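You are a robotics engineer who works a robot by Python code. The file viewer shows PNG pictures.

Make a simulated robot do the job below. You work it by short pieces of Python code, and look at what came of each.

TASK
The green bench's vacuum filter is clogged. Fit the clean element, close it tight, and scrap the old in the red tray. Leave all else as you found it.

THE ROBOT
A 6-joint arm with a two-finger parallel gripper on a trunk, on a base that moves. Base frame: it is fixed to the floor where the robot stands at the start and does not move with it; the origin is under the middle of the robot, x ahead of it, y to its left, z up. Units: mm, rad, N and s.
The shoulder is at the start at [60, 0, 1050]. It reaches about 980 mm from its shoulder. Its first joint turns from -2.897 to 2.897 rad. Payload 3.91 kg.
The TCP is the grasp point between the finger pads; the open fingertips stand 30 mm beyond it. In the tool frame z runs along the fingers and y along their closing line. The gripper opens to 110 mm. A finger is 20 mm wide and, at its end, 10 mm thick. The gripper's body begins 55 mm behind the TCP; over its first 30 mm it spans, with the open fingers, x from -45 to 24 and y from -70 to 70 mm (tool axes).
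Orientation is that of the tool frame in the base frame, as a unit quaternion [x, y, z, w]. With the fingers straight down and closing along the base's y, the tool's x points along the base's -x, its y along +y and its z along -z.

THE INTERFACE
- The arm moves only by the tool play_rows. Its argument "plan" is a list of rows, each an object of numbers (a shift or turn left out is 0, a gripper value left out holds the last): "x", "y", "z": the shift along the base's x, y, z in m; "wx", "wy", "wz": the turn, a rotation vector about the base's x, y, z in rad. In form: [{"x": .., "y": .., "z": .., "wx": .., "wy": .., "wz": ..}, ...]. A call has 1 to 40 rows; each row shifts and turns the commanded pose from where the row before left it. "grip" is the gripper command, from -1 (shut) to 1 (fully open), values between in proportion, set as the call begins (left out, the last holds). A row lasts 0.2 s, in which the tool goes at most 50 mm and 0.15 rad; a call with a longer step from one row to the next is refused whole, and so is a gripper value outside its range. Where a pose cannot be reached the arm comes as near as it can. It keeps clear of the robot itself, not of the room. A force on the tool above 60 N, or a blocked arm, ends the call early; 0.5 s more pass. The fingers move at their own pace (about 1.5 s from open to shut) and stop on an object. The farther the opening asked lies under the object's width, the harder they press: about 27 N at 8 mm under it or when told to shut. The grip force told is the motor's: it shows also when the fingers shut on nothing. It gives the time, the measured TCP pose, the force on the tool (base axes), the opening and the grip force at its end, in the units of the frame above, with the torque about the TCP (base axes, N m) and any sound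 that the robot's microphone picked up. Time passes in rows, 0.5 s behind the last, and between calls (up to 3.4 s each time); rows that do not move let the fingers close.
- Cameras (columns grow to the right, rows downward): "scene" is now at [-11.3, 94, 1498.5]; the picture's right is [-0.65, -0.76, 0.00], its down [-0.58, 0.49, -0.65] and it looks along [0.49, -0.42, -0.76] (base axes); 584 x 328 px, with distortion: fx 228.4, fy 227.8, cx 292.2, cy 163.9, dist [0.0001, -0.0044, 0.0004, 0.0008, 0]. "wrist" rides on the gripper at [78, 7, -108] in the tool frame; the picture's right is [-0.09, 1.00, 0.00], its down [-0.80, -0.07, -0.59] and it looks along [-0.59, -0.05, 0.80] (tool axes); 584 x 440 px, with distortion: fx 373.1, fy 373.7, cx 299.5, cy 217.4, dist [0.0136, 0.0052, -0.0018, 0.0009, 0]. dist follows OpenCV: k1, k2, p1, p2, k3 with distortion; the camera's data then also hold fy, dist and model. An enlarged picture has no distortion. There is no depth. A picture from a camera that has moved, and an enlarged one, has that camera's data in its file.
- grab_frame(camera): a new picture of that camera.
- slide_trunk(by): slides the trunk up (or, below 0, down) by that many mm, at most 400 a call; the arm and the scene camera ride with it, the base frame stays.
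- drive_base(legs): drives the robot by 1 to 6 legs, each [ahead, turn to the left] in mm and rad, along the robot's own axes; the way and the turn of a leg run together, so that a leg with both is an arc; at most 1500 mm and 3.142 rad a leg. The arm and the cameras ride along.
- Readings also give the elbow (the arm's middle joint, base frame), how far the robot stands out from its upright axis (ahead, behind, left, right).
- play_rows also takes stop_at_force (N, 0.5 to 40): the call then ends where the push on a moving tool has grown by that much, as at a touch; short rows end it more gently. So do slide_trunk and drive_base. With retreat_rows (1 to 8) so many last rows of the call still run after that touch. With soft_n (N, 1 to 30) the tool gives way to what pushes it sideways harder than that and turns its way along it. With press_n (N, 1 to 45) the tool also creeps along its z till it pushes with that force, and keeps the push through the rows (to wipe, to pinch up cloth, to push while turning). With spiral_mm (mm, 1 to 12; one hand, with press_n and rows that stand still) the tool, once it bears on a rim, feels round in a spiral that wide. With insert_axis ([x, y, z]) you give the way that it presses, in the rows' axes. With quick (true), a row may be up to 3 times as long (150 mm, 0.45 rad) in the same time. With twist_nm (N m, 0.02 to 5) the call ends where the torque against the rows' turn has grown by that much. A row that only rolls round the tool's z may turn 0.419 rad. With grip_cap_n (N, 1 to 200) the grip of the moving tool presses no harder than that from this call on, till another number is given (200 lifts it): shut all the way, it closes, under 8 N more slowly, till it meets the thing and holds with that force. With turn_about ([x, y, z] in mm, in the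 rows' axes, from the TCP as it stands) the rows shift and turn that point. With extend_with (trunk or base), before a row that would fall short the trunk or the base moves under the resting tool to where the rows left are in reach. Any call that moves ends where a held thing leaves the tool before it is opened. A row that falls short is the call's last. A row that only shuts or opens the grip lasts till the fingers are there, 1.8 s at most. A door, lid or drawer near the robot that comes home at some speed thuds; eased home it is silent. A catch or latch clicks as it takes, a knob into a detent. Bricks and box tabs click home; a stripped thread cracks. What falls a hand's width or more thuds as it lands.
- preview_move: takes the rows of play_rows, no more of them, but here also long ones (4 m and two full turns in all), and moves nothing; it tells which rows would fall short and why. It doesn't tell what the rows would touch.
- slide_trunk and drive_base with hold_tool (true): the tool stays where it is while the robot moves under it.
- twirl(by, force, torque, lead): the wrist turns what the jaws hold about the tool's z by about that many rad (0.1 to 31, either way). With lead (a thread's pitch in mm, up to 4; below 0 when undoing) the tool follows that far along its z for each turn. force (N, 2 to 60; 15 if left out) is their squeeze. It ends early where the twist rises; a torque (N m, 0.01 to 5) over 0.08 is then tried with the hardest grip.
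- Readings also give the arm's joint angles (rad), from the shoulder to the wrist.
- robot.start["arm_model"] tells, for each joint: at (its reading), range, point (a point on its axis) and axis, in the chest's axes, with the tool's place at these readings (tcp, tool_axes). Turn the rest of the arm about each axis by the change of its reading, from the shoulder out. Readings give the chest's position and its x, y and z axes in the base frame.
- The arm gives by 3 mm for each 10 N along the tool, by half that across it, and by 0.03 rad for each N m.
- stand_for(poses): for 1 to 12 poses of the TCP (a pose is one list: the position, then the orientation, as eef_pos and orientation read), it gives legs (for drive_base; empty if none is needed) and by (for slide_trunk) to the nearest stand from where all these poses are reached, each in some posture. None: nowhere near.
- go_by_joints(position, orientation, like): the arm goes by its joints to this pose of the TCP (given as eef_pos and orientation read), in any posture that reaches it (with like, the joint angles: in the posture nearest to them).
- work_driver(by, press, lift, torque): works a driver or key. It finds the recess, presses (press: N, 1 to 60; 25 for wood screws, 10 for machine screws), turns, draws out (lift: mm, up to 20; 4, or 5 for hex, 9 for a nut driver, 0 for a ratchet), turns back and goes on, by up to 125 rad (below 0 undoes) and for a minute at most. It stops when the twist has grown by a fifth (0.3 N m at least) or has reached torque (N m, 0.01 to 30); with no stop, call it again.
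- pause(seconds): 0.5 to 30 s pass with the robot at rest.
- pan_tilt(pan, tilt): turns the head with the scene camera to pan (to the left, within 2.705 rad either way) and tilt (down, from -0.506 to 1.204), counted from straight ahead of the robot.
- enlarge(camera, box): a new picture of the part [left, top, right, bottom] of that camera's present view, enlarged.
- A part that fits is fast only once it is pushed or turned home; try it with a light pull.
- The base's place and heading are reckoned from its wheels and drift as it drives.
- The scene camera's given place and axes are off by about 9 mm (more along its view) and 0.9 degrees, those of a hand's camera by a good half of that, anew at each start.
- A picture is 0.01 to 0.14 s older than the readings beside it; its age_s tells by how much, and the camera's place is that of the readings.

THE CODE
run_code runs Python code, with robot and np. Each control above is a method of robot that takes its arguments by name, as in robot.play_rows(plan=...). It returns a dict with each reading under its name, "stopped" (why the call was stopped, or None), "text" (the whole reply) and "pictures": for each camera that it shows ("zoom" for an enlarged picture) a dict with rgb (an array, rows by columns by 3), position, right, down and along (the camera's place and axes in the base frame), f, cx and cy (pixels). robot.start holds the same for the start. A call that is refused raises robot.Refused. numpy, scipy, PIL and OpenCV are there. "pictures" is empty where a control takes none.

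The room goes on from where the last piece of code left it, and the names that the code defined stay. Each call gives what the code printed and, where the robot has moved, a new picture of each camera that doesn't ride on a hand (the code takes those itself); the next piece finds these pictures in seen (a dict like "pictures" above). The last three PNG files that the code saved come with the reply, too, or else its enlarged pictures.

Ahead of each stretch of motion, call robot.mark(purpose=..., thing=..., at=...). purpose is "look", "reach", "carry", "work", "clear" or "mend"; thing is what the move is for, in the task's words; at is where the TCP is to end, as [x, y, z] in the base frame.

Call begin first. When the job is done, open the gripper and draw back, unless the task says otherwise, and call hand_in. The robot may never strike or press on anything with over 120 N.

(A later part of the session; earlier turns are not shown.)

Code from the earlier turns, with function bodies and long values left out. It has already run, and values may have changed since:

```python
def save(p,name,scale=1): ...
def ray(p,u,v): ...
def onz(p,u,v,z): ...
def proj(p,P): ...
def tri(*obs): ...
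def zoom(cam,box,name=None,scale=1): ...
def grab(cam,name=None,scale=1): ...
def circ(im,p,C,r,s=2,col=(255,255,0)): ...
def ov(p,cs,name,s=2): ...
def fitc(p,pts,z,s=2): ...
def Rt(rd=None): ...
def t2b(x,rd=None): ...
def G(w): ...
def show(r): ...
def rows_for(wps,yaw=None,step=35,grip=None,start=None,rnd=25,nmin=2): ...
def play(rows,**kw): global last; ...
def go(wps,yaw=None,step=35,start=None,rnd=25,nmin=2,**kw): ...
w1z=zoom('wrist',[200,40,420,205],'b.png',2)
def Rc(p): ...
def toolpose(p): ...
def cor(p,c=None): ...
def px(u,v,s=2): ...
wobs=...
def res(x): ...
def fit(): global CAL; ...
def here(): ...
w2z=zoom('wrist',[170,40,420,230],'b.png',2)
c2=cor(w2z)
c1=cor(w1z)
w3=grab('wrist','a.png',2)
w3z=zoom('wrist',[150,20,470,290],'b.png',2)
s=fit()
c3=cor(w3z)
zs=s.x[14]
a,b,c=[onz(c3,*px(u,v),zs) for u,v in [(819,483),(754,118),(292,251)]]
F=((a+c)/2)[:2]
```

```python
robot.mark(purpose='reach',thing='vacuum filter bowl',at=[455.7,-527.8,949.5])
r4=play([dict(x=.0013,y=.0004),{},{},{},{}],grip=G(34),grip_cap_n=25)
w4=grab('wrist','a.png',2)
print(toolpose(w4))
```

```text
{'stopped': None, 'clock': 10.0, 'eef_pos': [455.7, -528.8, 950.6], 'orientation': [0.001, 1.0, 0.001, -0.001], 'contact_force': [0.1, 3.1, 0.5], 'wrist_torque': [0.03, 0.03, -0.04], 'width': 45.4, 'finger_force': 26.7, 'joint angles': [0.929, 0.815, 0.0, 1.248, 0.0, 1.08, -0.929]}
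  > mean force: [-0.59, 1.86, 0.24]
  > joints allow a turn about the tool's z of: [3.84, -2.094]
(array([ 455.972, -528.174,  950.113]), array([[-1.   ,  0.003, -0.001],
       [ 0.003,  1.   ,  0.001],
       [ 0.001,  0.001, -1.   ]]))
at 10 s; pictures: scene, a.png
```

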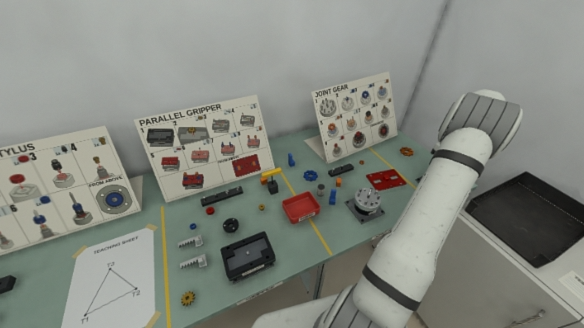

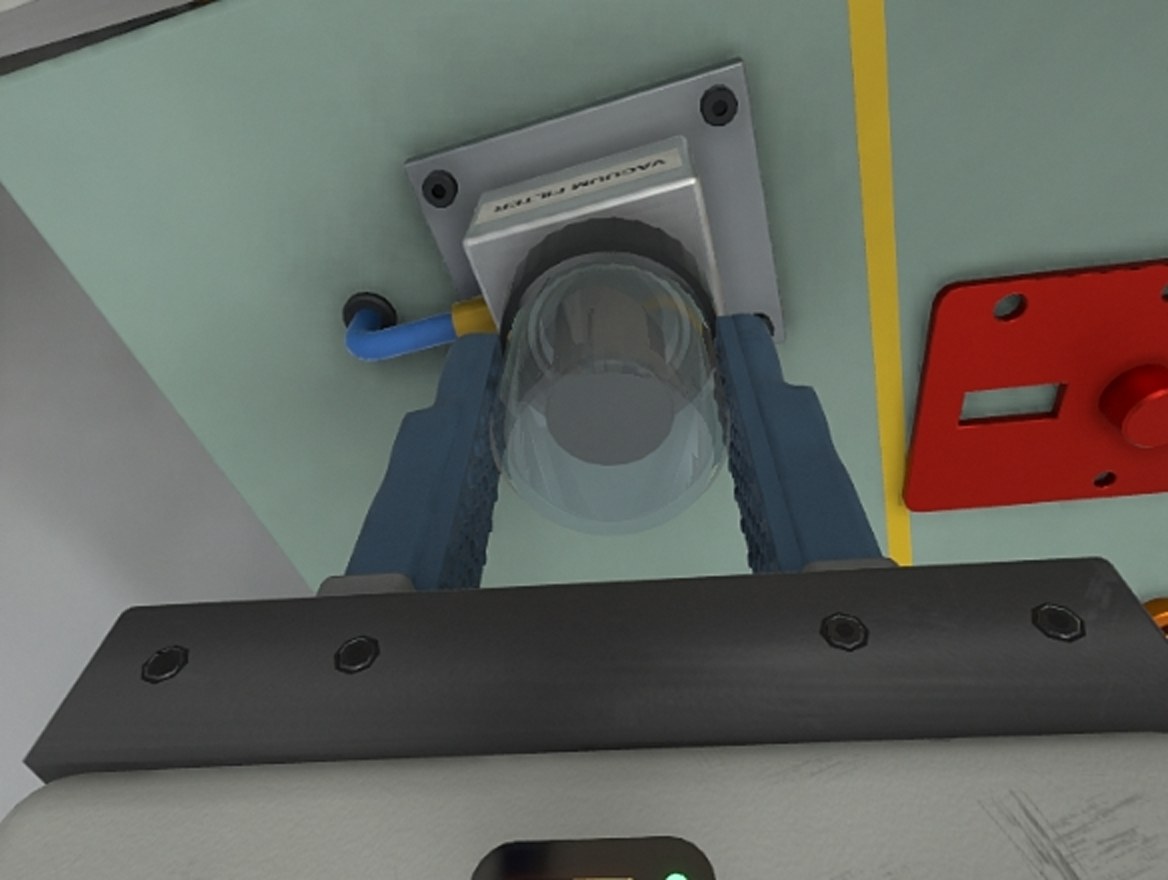

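```python
w4z=zoom('wrist',[150,20,470,290])
robot.mark(purpose='work',thing='vacuum filter bowl',at=[455.7,-527.8,956])
last=robot.twirl(by=-19,force=25,torque=1.5,lead=-2.5);r5=last;show(last)
w5=grab('wrist','a.png',2)
w5z=zoom('wrist',[150,20,470,290],'b.png',2)
print(toolpose(w5))
```

```text
{'stopped': 'it has come off its thread and is still held', 'clock': 52.4, 'eef_pos': [453.6, -529.3, 963.2], 'orientation': [-0.079, 0.997, -0.007, 0.004], 'contact_force': [0.0, 0.2, -0.7], 'wrist_torque': [0.02, -0.02, 0.03], 'width': 45.4, 'finger_force': 26.4, 'joint angles': [0.93, 0.791, 0.0, 1.258, 0.0, 1.077, -1.089]}
  > fingers rolled: -19.007
  > strokes: 8
  > stopped: it has come off its thread and is still held
(array([ 456.249, -528.924,  963.462]), array([[-0.987, -0.158,  0.01 ],
       [-0.159,  0.987, -0.013],
       [-0.008, -0.014, -1.   ]]))
at 52 s; pictures: scene, a.png, b.png
```

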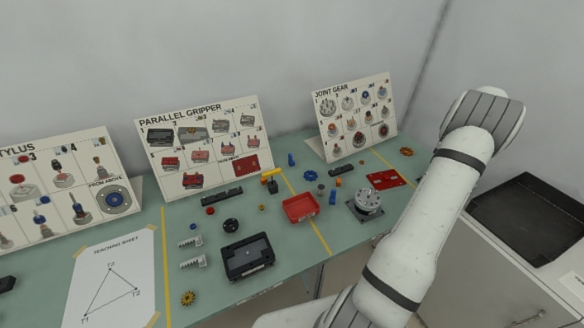

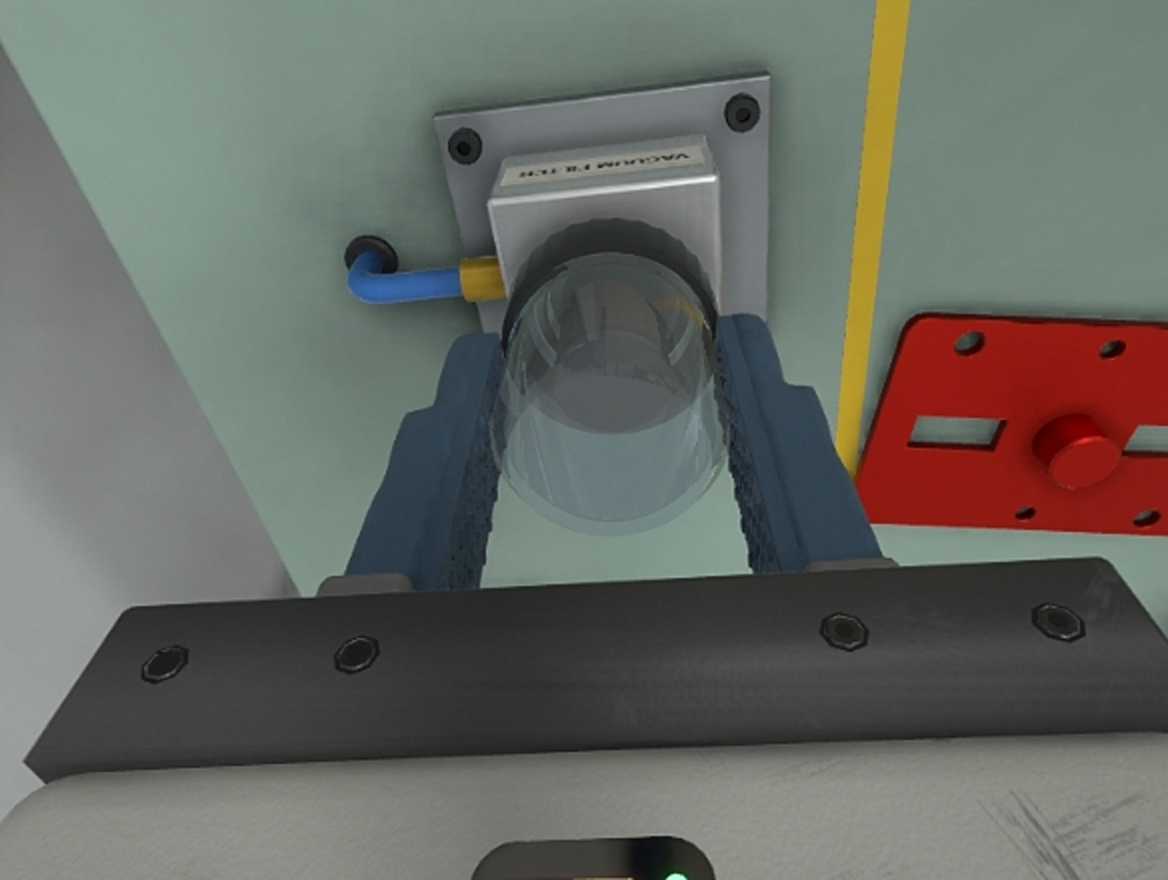

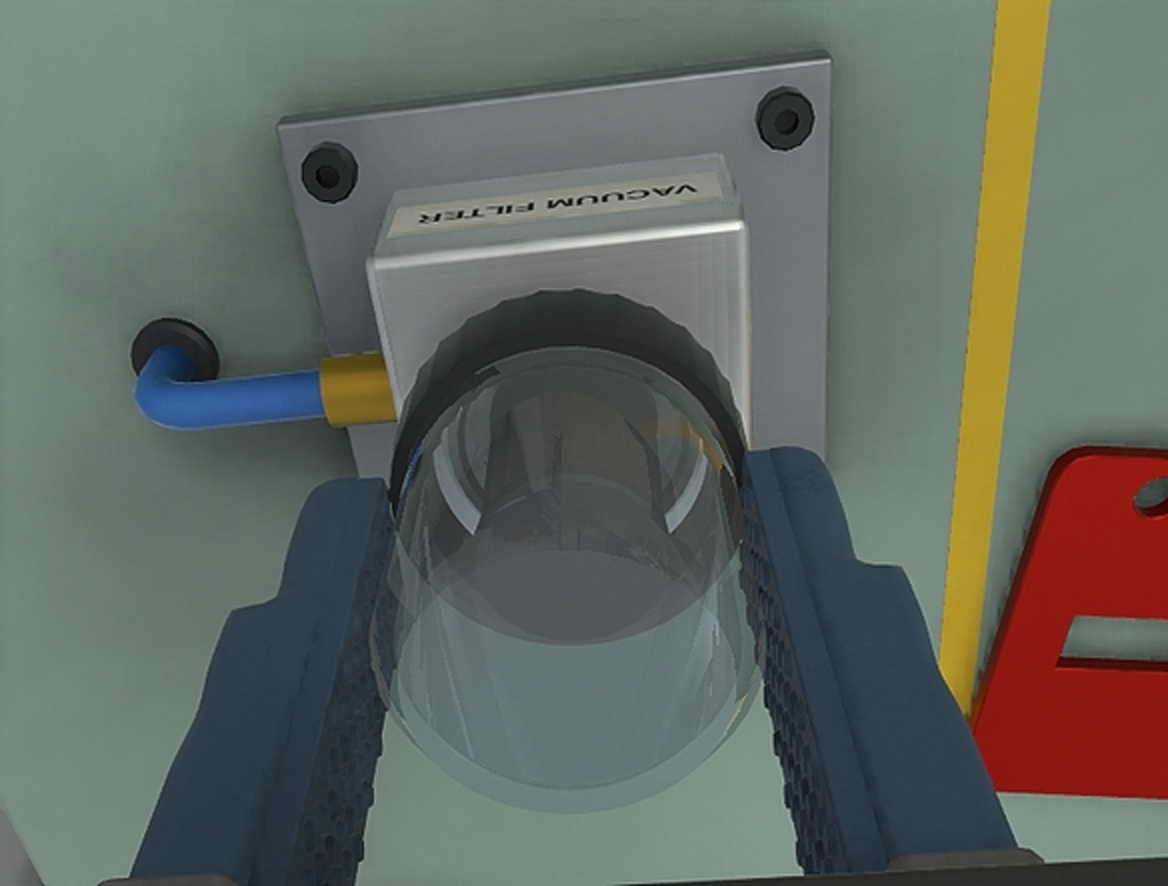

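```python
YAW=0.16
B=np.array([415,-422.])
robot.mark(purpose='carry',thing='vacuum filter bowl',at=[*B,908])
h=here()
r6=go([[456,-528.3,1022],[*B,1005],[*B,925]],start=h,yaw=YAW,step=24,rnd=20)
w6=grab('wrist','a.png',2)
print(toolpose(w6))
```

```text
{'stopped': 'stopped in row 5: the held thing left the tool; the commanded pose is now the measured one', 'clock': 53.7, 'eef_pos': [444.7, -502.2, 1017.8], 'orientation': [-0.08, 0.997, -0.004, 0.004], 'contact_force': [0.6, -0.2, -0.9], 'wrist_torque': [0.0, 0.0, -0.02], 'width': 15.1, 'finger_force': 0.1, 'joint angles': [0.918, 0.667, 0.0, 1.33, 0.0, 1.133, -1.079]}
  > joints allow a turn about the tool's z of: [4.014, -1.92]
  > stopped in row 5: the held thing left the tool; the commanded pose is now the measured one
(array([ 445.766, -502.681, 1017.806]), array([[-0.987, -0.157,  0.01 ],
       [-0.158,  0.987, -0.011],
       [-0.008, -0.012, -1.   ]]))
at 54 s; pictures: scene, a.png
```

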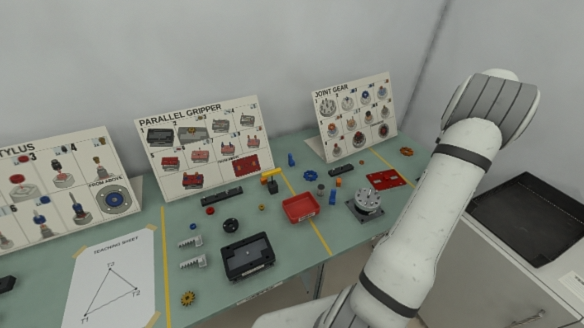

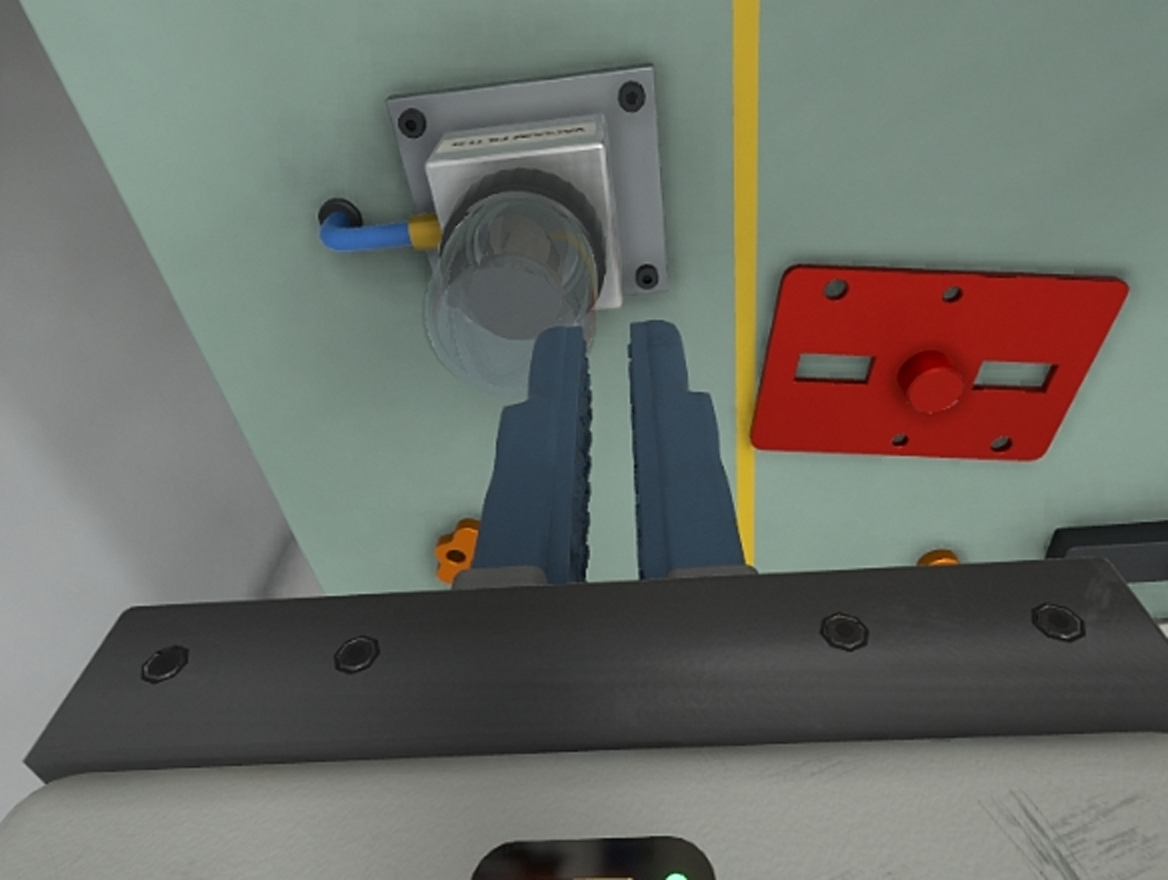

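```python
print(r6['text']);print(r5['text'])
w6z=zoom('wrist',[150,20,370,205],'a.png',2)
c6=cor(w6z)
ov(c6,[([*F,950],22.5),([*F,941],12.5),([*F,912],25),([*F,898],25),(s.x[12:15],4),(s.x[15:18],4)],'b.png')
ov(cor(w5z),[([*F,963],22.5),([*F,941],12.5),([*F,925],25),([*F,911],25),(s.x[12:15],4),(s.x[15:18],4)],'c.png')
```

```text
clock: 53.7
eef_pos: [444.7, -502.2, 1017.8]
orientation: [-0.08, 0.997, -0.004, 0.004]
contact_force: [0.6, -0.2, -0.9]
wrist_torque: [0.0, 0.0, -0.02]
width: 15.1
finger_force: 0.1
joint angles: [0.918, 0.667, 0.0, 1.33, 0.0, 1.133, -1.079]
elbow: [230.1, -220.4, 1339.5]
joints allow a turn about the tool's z of: [4.014, -1.92]
trunk travel left (down, up): [-475.0, 135.0]
robot x, y, heading: [-1.5, 1.7, -0.0]
stands out: [498.0, 260.0, 263.0, 561.0]
chest position: [-2.0, 0.2, 1050.3]
chest axes: [[1.0, 0.0001, -0.0001], [-0.0001, 1.0, 0.0002], [0.0001, -0.0002, 1.0]]
head pan, tilt: [-0.248, 0.752]
stopped in row 5: the held thing left the tool; the commanded pose is now the measured one
clock: 52.4
eef_pos: [453.6, -529.3, 963.2]
orientation: [-0.079, 0.997, -0.007, 0.004]
contact_force: [0.0, 0.2, -0.7]
wrist_torque: [0.02, -0.02, 0.03]
width: 45.4
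finger_force: 26.4
joint angles: [0.93, 0.791, 0.0, 1.258, 0.0, 1.077, -1.089]
elbow: [248.0, -253.0, 1305.9]
trunk travel left (down, up): [-475.0, 135.0]
robot x, y, heading: [-1.5, 1.7, -0.0]
stands out: [508.0, 260.0, 263.0, 588.0]
chest position: [-2.0, 0.3, 1050.3]
chest axes: [[1.0, 0.0001, -0.0001], [-0.0001, 1.0, 0.0001], [0.0001, -0.0001, 1.0]]
head pan, tilt: [-0.248, 0.752]
fingers rolled: -19.007
strokes: 8
stopped: it has come off its thread and is still held
at 54 s; pictures: a.png, b.png, c.png
```

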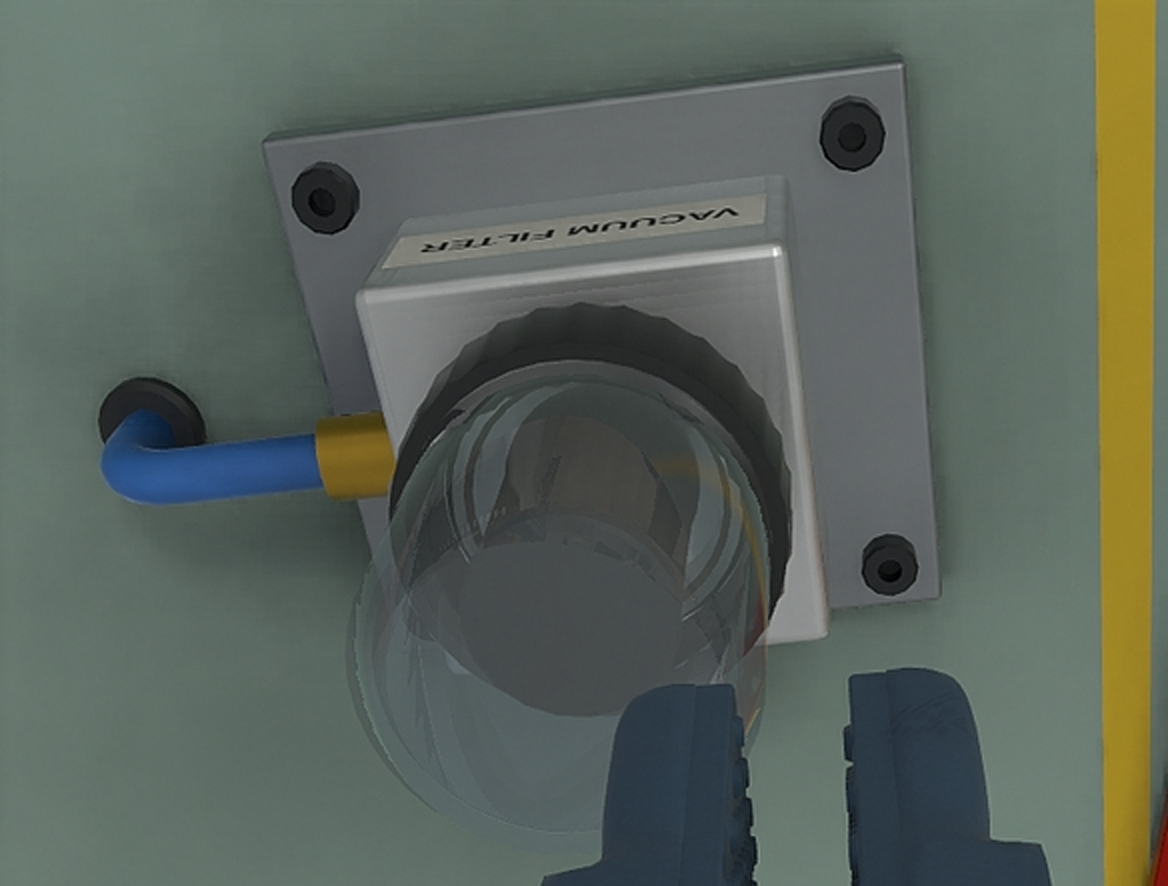

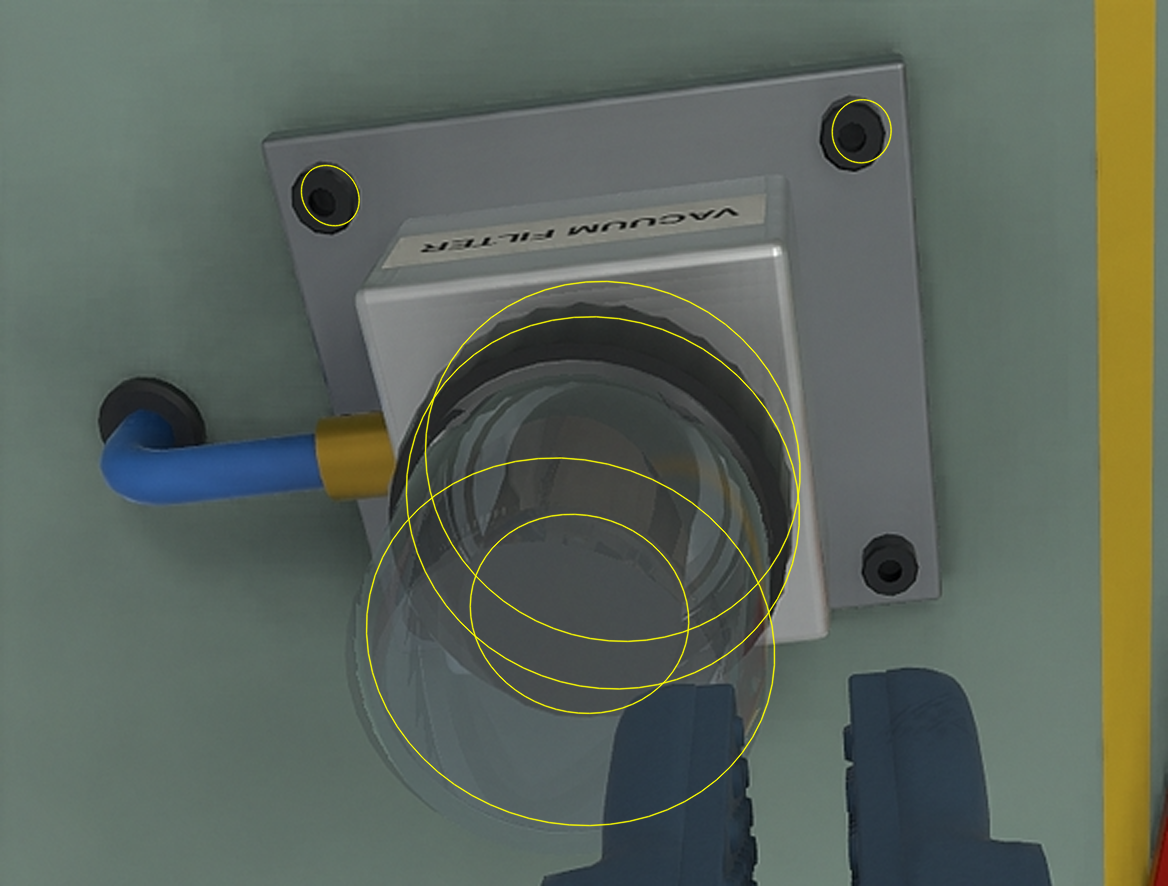

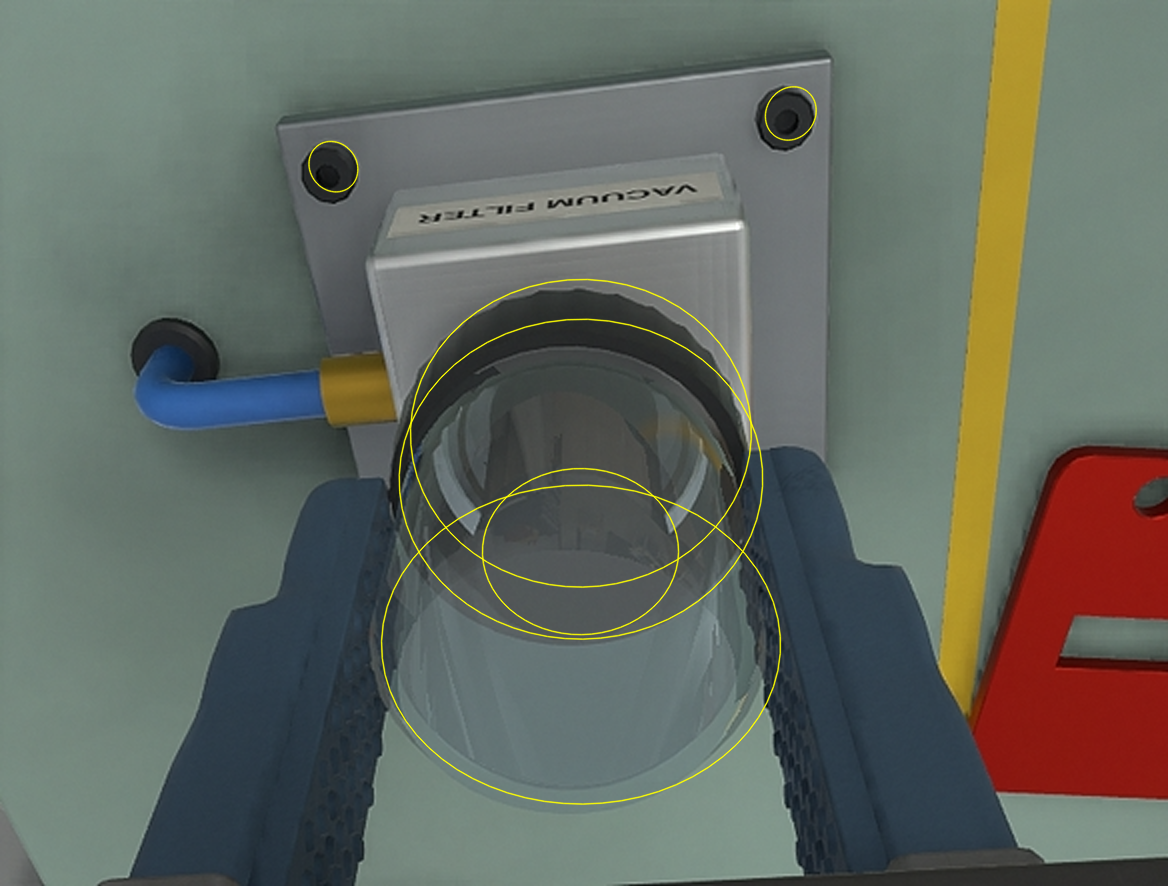

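```python
S1,S2=s.x[12:15].copy(),s.x[15:18].copy()
def axis_from(p,a,b):
    c=cor(p);d=(onz(c,*px(*a),S1[2])-S1+onz(c,*px(*b),S2[2])-S2)/2
    return F+d[:2]
print(axis_from(w6z,(852,136),(322,202)),axis_from(w5z,(786,121),(328,175)))
robot.mark(purpose='mend',thing='vacuum filter bowl',at=[456.3,-528.4,957])
r7=go([[456.3,-528.4,1003],[456.3,-528.4,957]],start=here(),yaw=YAW,step=8,rnd=10,grip=G(64),stop_at_force=8)
w7=grab('wrist')
w7z=zoom('wrist',[150,20,470,290],'b.png',2)
print(toolpose(w7))
```

```text
[ 456.593 -528.964] [ 457.061 -528.449]
{'stopped': None, 'clock': 57.3, 'eef_pos': [456.3, -527.7, 958.7], 'orientation': [-0.081, 0.997, -0.003, 0.0], 'contact_force': [0.4, 0.0, 0.7], 'wrist_torque': [0.0, -0.01, 0.03], 'width': 63.4, 'finger_force': 0.0, 'joint angles': [0.927, 0.801, 0.0, 1.251, -0.005, 1.086, -1.084]}
  > joints allow a turn about the tool's z of: [4.014, -1.92]
(array([ 457.31 , -527.256,  958.572]), array([[-0.988, -0.157, -0.001],
       [-0.157,  0.987, -0.009],
       [ 0.002, -0.008, -1.   ]]))
at 57 s; pictures: scene, b.png
```

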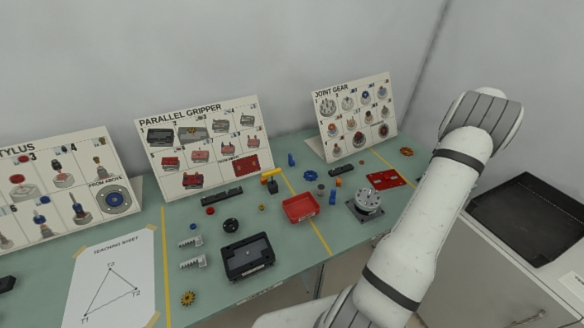

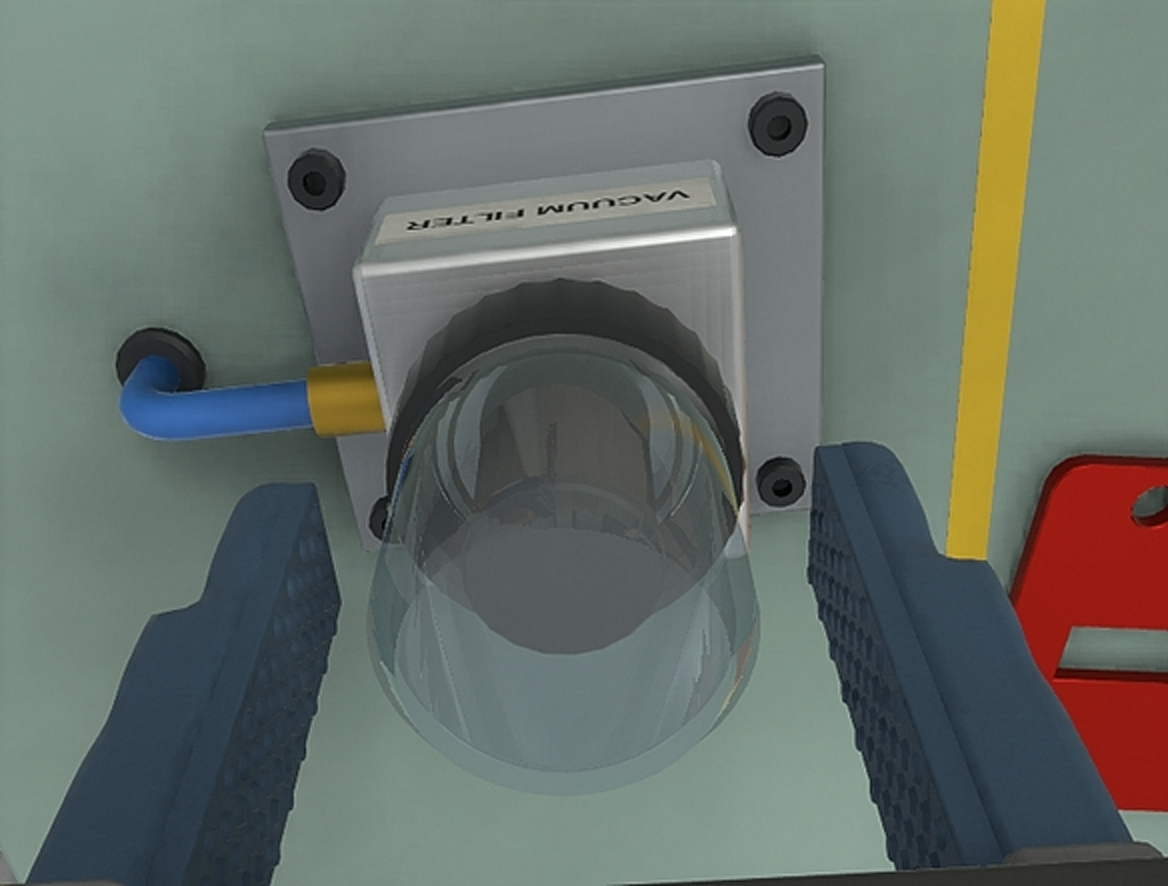

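```python
print(axis_from(w7z,(779,127),(315,182)))
robot.mark(purpose='mend',thing='vacuum filter bowl',at=[456.5,-528.2,957])
r8=play([dict(x=-.0008,y=-.001,z=-.002,wx=.005),{},{},{},{},{}],grip=-1,grip_cap_n=200)
w8z=zoom('wrist',[150,20,470,290],'a.png',2);print(toolpose(w8z))
robot.mark(purpose='carry',thing='vacuum filter bowl',at=[*B,908])
r9=play([dict(z=.002),dict(z=.004)]+[dict(z=.005)]*8,stop_at_force=8)
w9z=zoom('wrist',[150,20,470,290],'b.png',2);print(toolpose(w9z))
```

```text
[ 456.956 -527.843]
{'stopped': None, 'clock': 58.6, 'eef_pos': [454.8, -527.7, 955.0], 'orientation': [-0.08, 0.997, 0.002, 0.0], 'contact_force': [0.7, 2.0, 0.1], 'wrist_torque': [0.0, -0.03, 0.04], 'width': 44.8, 'finger_force': 26.7, 'joint angles': [0.93, 0.81, 0.0, 1.244, 0.002, 1.091, -1.091]}
  > mean force: [-0.45, 2.26, -0.06]
  > joints allow a turn about the tool's z of: [4.014, -1.92]
(array([ 455.596, -528.684,  954.289]), array([[-0.987, -0.159, -0.   ],
       [-0.159,  0.987,  0.001],
       [ 0.   ,  0.001, -1.   ]]))
{'stopped': "stopped in row 4: the force on the tool changed by as much as was asked; the commanded pose now lies on the row's line, as far along as the tool got", 'clock': 59.8, 'eef_pos': [454.8, -527.7, 954.9], 'orientation': [-0.081, 0.997, 0.002, -0.002], 'contact_force': [1.0, 0.5, 0.7], 'wrist_torque': [0.0, 0.04, 0.0], 'width': 44.6, 'finger_force': 27.5, 'joint angles': [0.93, 0.81, 0.0, 1.244, 0.0, 1.093, -1.089]}
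  > joints allow a turn about the tool's z of: [4.014, -1.92]
  > stopped in row 4: the force on the tool changed by as much as was asked; the commanded pose now lies on the row's line, as far along as the tool got
(array([ 456.469, -528.548,  955.337]), array([[-0.987, -0.158, -0.002],
       [-0.158,  0.987,  0.004],
       [ 0.002,  0.004, -1.   ]]))
at 60 s; pictures: scene, a.png, b.png
```

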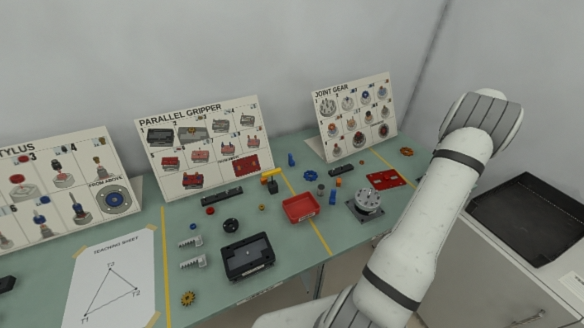

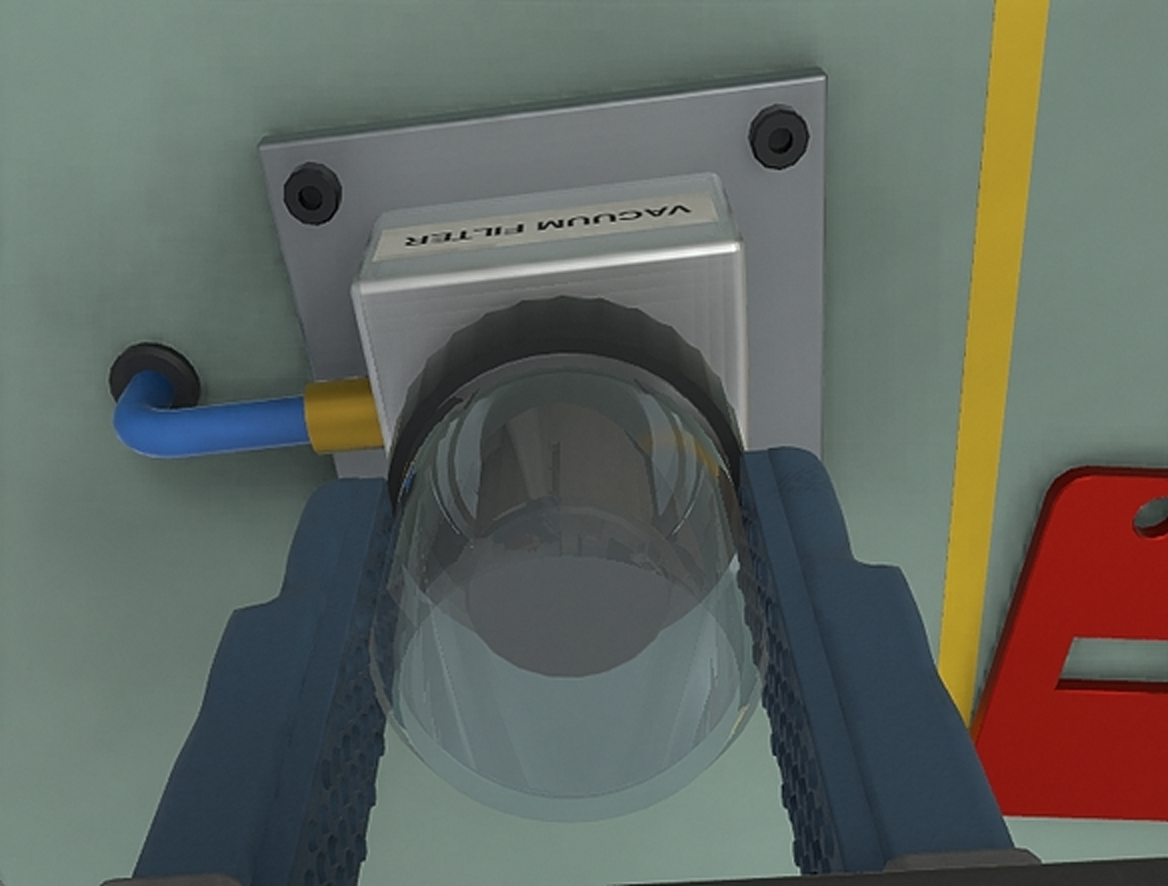

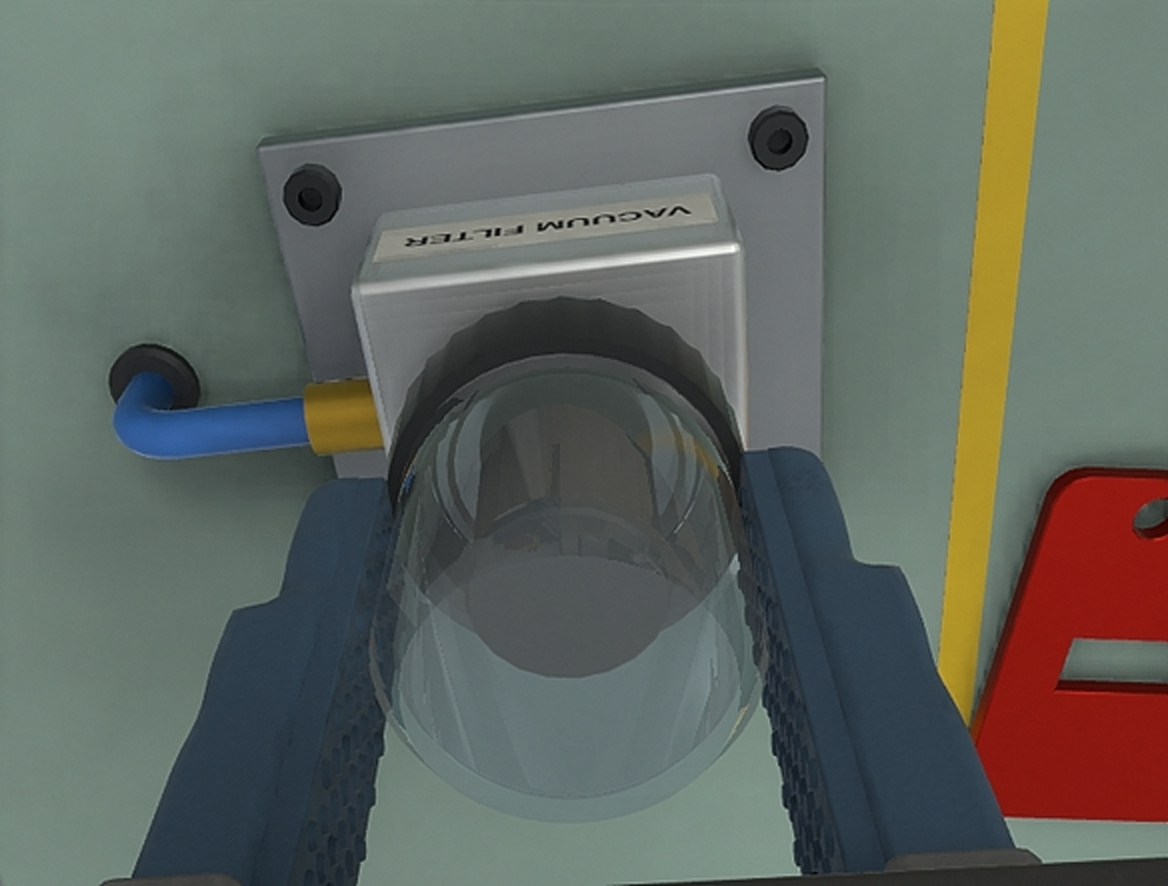

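```python
robot.mark(purpose='work',thing='vacuum filter bowl',at=[456.5,-528.3,958])
r10=play([dict(z=.0012,wz=.08),dict(z=.0008,wz=.15)]+[dict(z=.00015,wz=.15)]*3+[dict(z=.0001,wz=.08),{},{}],stop_at_force=14)
w10z=zoom('wrist',[150,20,470,290],'b.png',2);print(toolpose(w10z))
```

```text
{'stopped': None, 'clock': 61.6, 'eef_pos': [454.8, -528.1, 957.9], 'orientation': [-0.441, 0.898, -0.001, -0.002], 'contact_force': [0.0, 0.1, -0.4], 'wrist_torque': [-0.01, 0.02, -0.01], 'width': 46.1, 'finger_force': 27.4, 'joint angles': [0.929, 0.803, 0.0, 1.25, -0.003, 1.089, -1.841]}
  > mean force: [-0.01, -0.44, 0.22]
  > joints allow a turn about the tool's z of: [4.712, -1.047]
(array([ 455.731, -527.411,  958.469]), array([[-0.612, -0.791,  0.001],
       [-0.791,  0.612, -0.001],
       [ 0.001, -0.001, -1.   ]]))
at 62 s; pictures: scene, b.png
```

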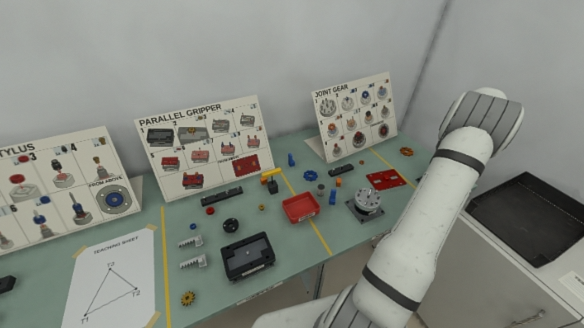

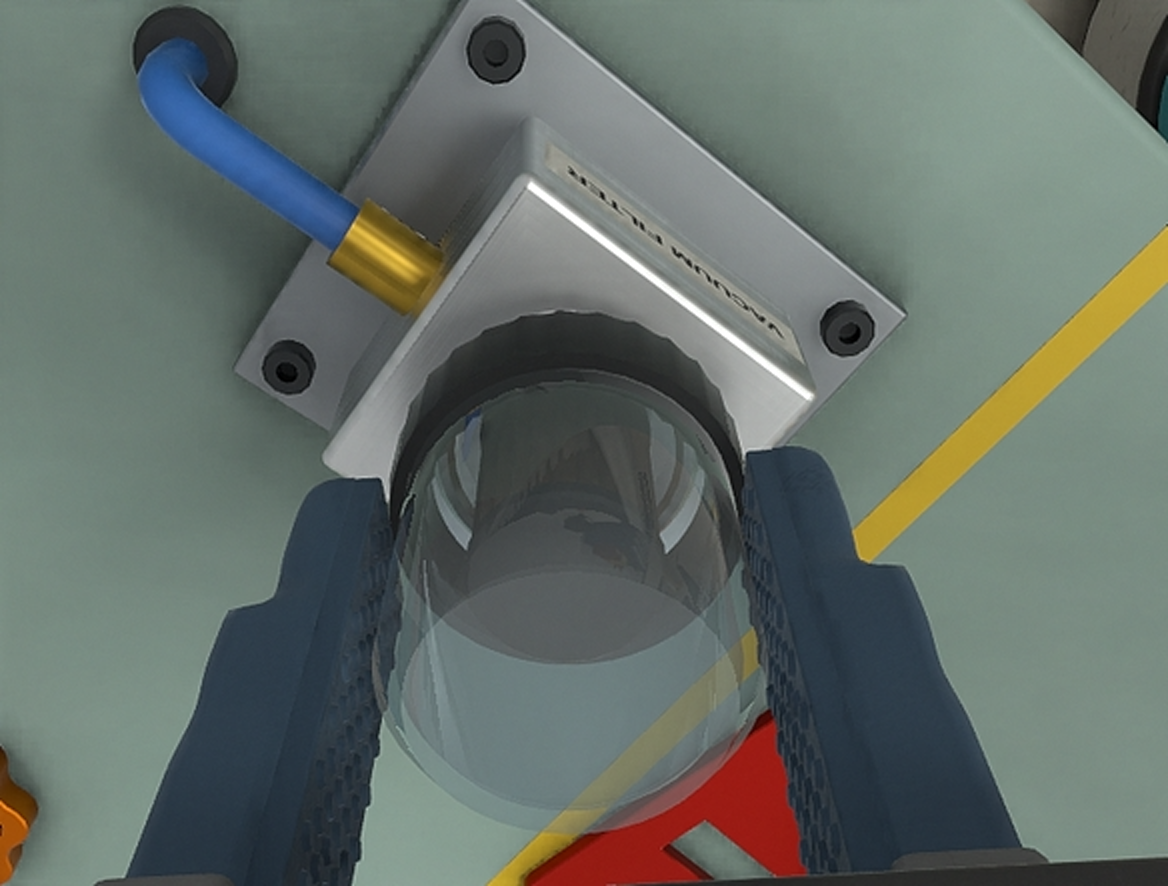

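```python
print(axis_from(w10z,(849,331),(496,52)))
robot.mark(purpose='carry',thing='vacuum filter bowl',at=[*B,908])
r11=play([dict(z=.002,wz=.04),dict(z=.004,wz=.04),dict(z=.005,wz=.03),dict(z=.005,wz=.02)]+[dict(z=.005)]*7,stop_at_force=8)
w11z=zoom('wrist',[150,20,470,290],'b.png',2);print(toolpose(w11z))
```

```text
[ 456.16  -526.484]
{'stopped': None, 'clock': 64.3, 'eef_pos': [454.1, -529.4, 1009.1], 'orientation': [-0.5, 0.866, 0.0, -0.002], 'contact_force': [0.5, -0.1, 0.3], 'wrist_torque': [-0.02, 0.02, 0.0], 'width': 46.1, 'finger_force': 26.5, 'joint angles': [0.93, 0.756, 0.0, 1.19, -0.003, 1.196, -1.976]}
  > joints allow a turn about the tool's z of: [4.887, -0.873]
(array([ 454.713, -528.114, 1008.606]), array([[-0.502, -0.865, -0.   ],
       [-0.865,  0.502, -0.001],
       [ 0.001, -0.   , -1.   ]]))
at 64 s; pictures: scene, b.png
```

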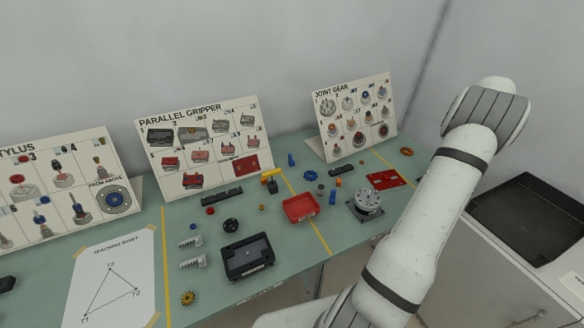

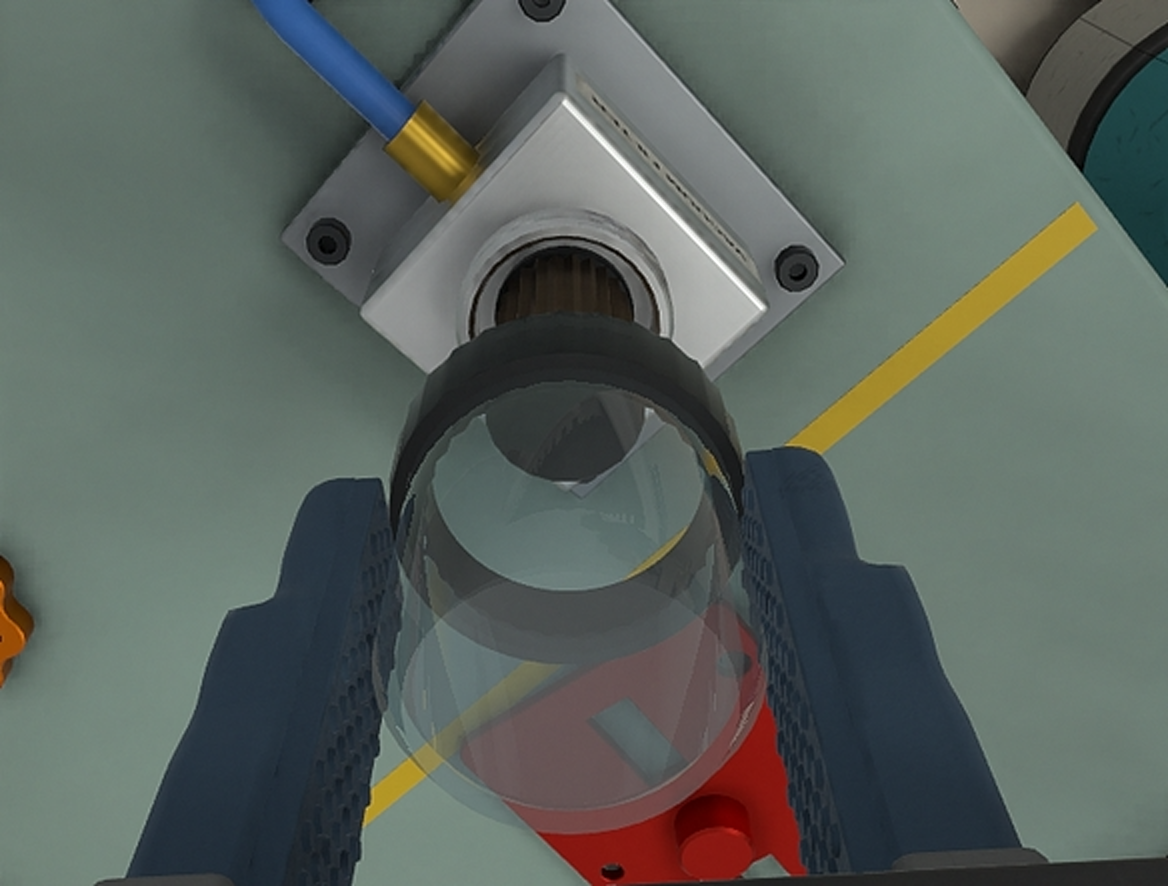

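```python
robot.mark(purpose='carry',thing='vacuum filter bowl',at=[*B,907])
r12=go([[440,-490,1012],[*B,990],[*B,921]],start=here(),yaw=YAW,step=18,rnd=30)
if r12['stopped'] is None:
    w12=grab('wrist','a.png',2);print(toolpose(w12))
    r13=play([dict(z=-.002)]*14,stop_at_force=3)
w13=grab('wrist','b.png',2);print(toolpose(w13))
w13z=zoom('wrist',[150,20,470,290],'c.png',2)
```

```text
{'stopped': None, 'clock': 67.2, 'eef_pos': [412.8, -422.1, 921.2], 'orientation': [-0.081, 0.997, 0.001, 0.002], 'contact_force': [0.1, 0.8, 0.1], 'wrist_torque': [0.01, 0.0, 0.0], 'width': 46.1, 'finger_force': 26.7, 'joint angles': [0.878, 0.607, 0.0, 1.731, 0.005, 0.803, -1.044]}
  > joints allow a turn about the tool's z of: [4.014, -1.92]
(array([ 414.507, -423.512,  921.613]), array([[-0.987, -0.16 ,  0.003],
       [-0.16 ,  0.987,  0.001],
       [-0.003,  0.   , -1.   ]]))
{'stopped': "stopped in row 8: the force on the tool changed by as much as was asked; the commanded pose now lies on the row's line, as far along as the tool got", 'clock': 69.2, 'eef_pos': [414.5, -422.2, 908.9], 'orientation': [-0.082, 0.997, 0.001, 0.002], 'contact_force': [0.6, 0.9, 0.5], 'wrist_torque': [0.0, -0.02, -0.04], 'width': 46.1, 'finger_force': 26.8, 'joint angles': [0.874, 0.628, 0.0, 1.737, 0.005, 0.778, -1.042]}
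  > joints allow a turn about the tool's z of: [4.014, -1.92]
  > stopped in row 8: the force on the tool changed by as much as was asked; the commanded pose now lies on the row's line, as far along as the tool got
(array([ 416.215, -423.267,  908.932]), array([[-0.987, -0.162,  0.003],
       [-0.162,  0.987,  0.001],
       [-0.003,  0.   , -1.   ]]))
at 69 s; pictures: scene, a.png, b.png, c.png
```

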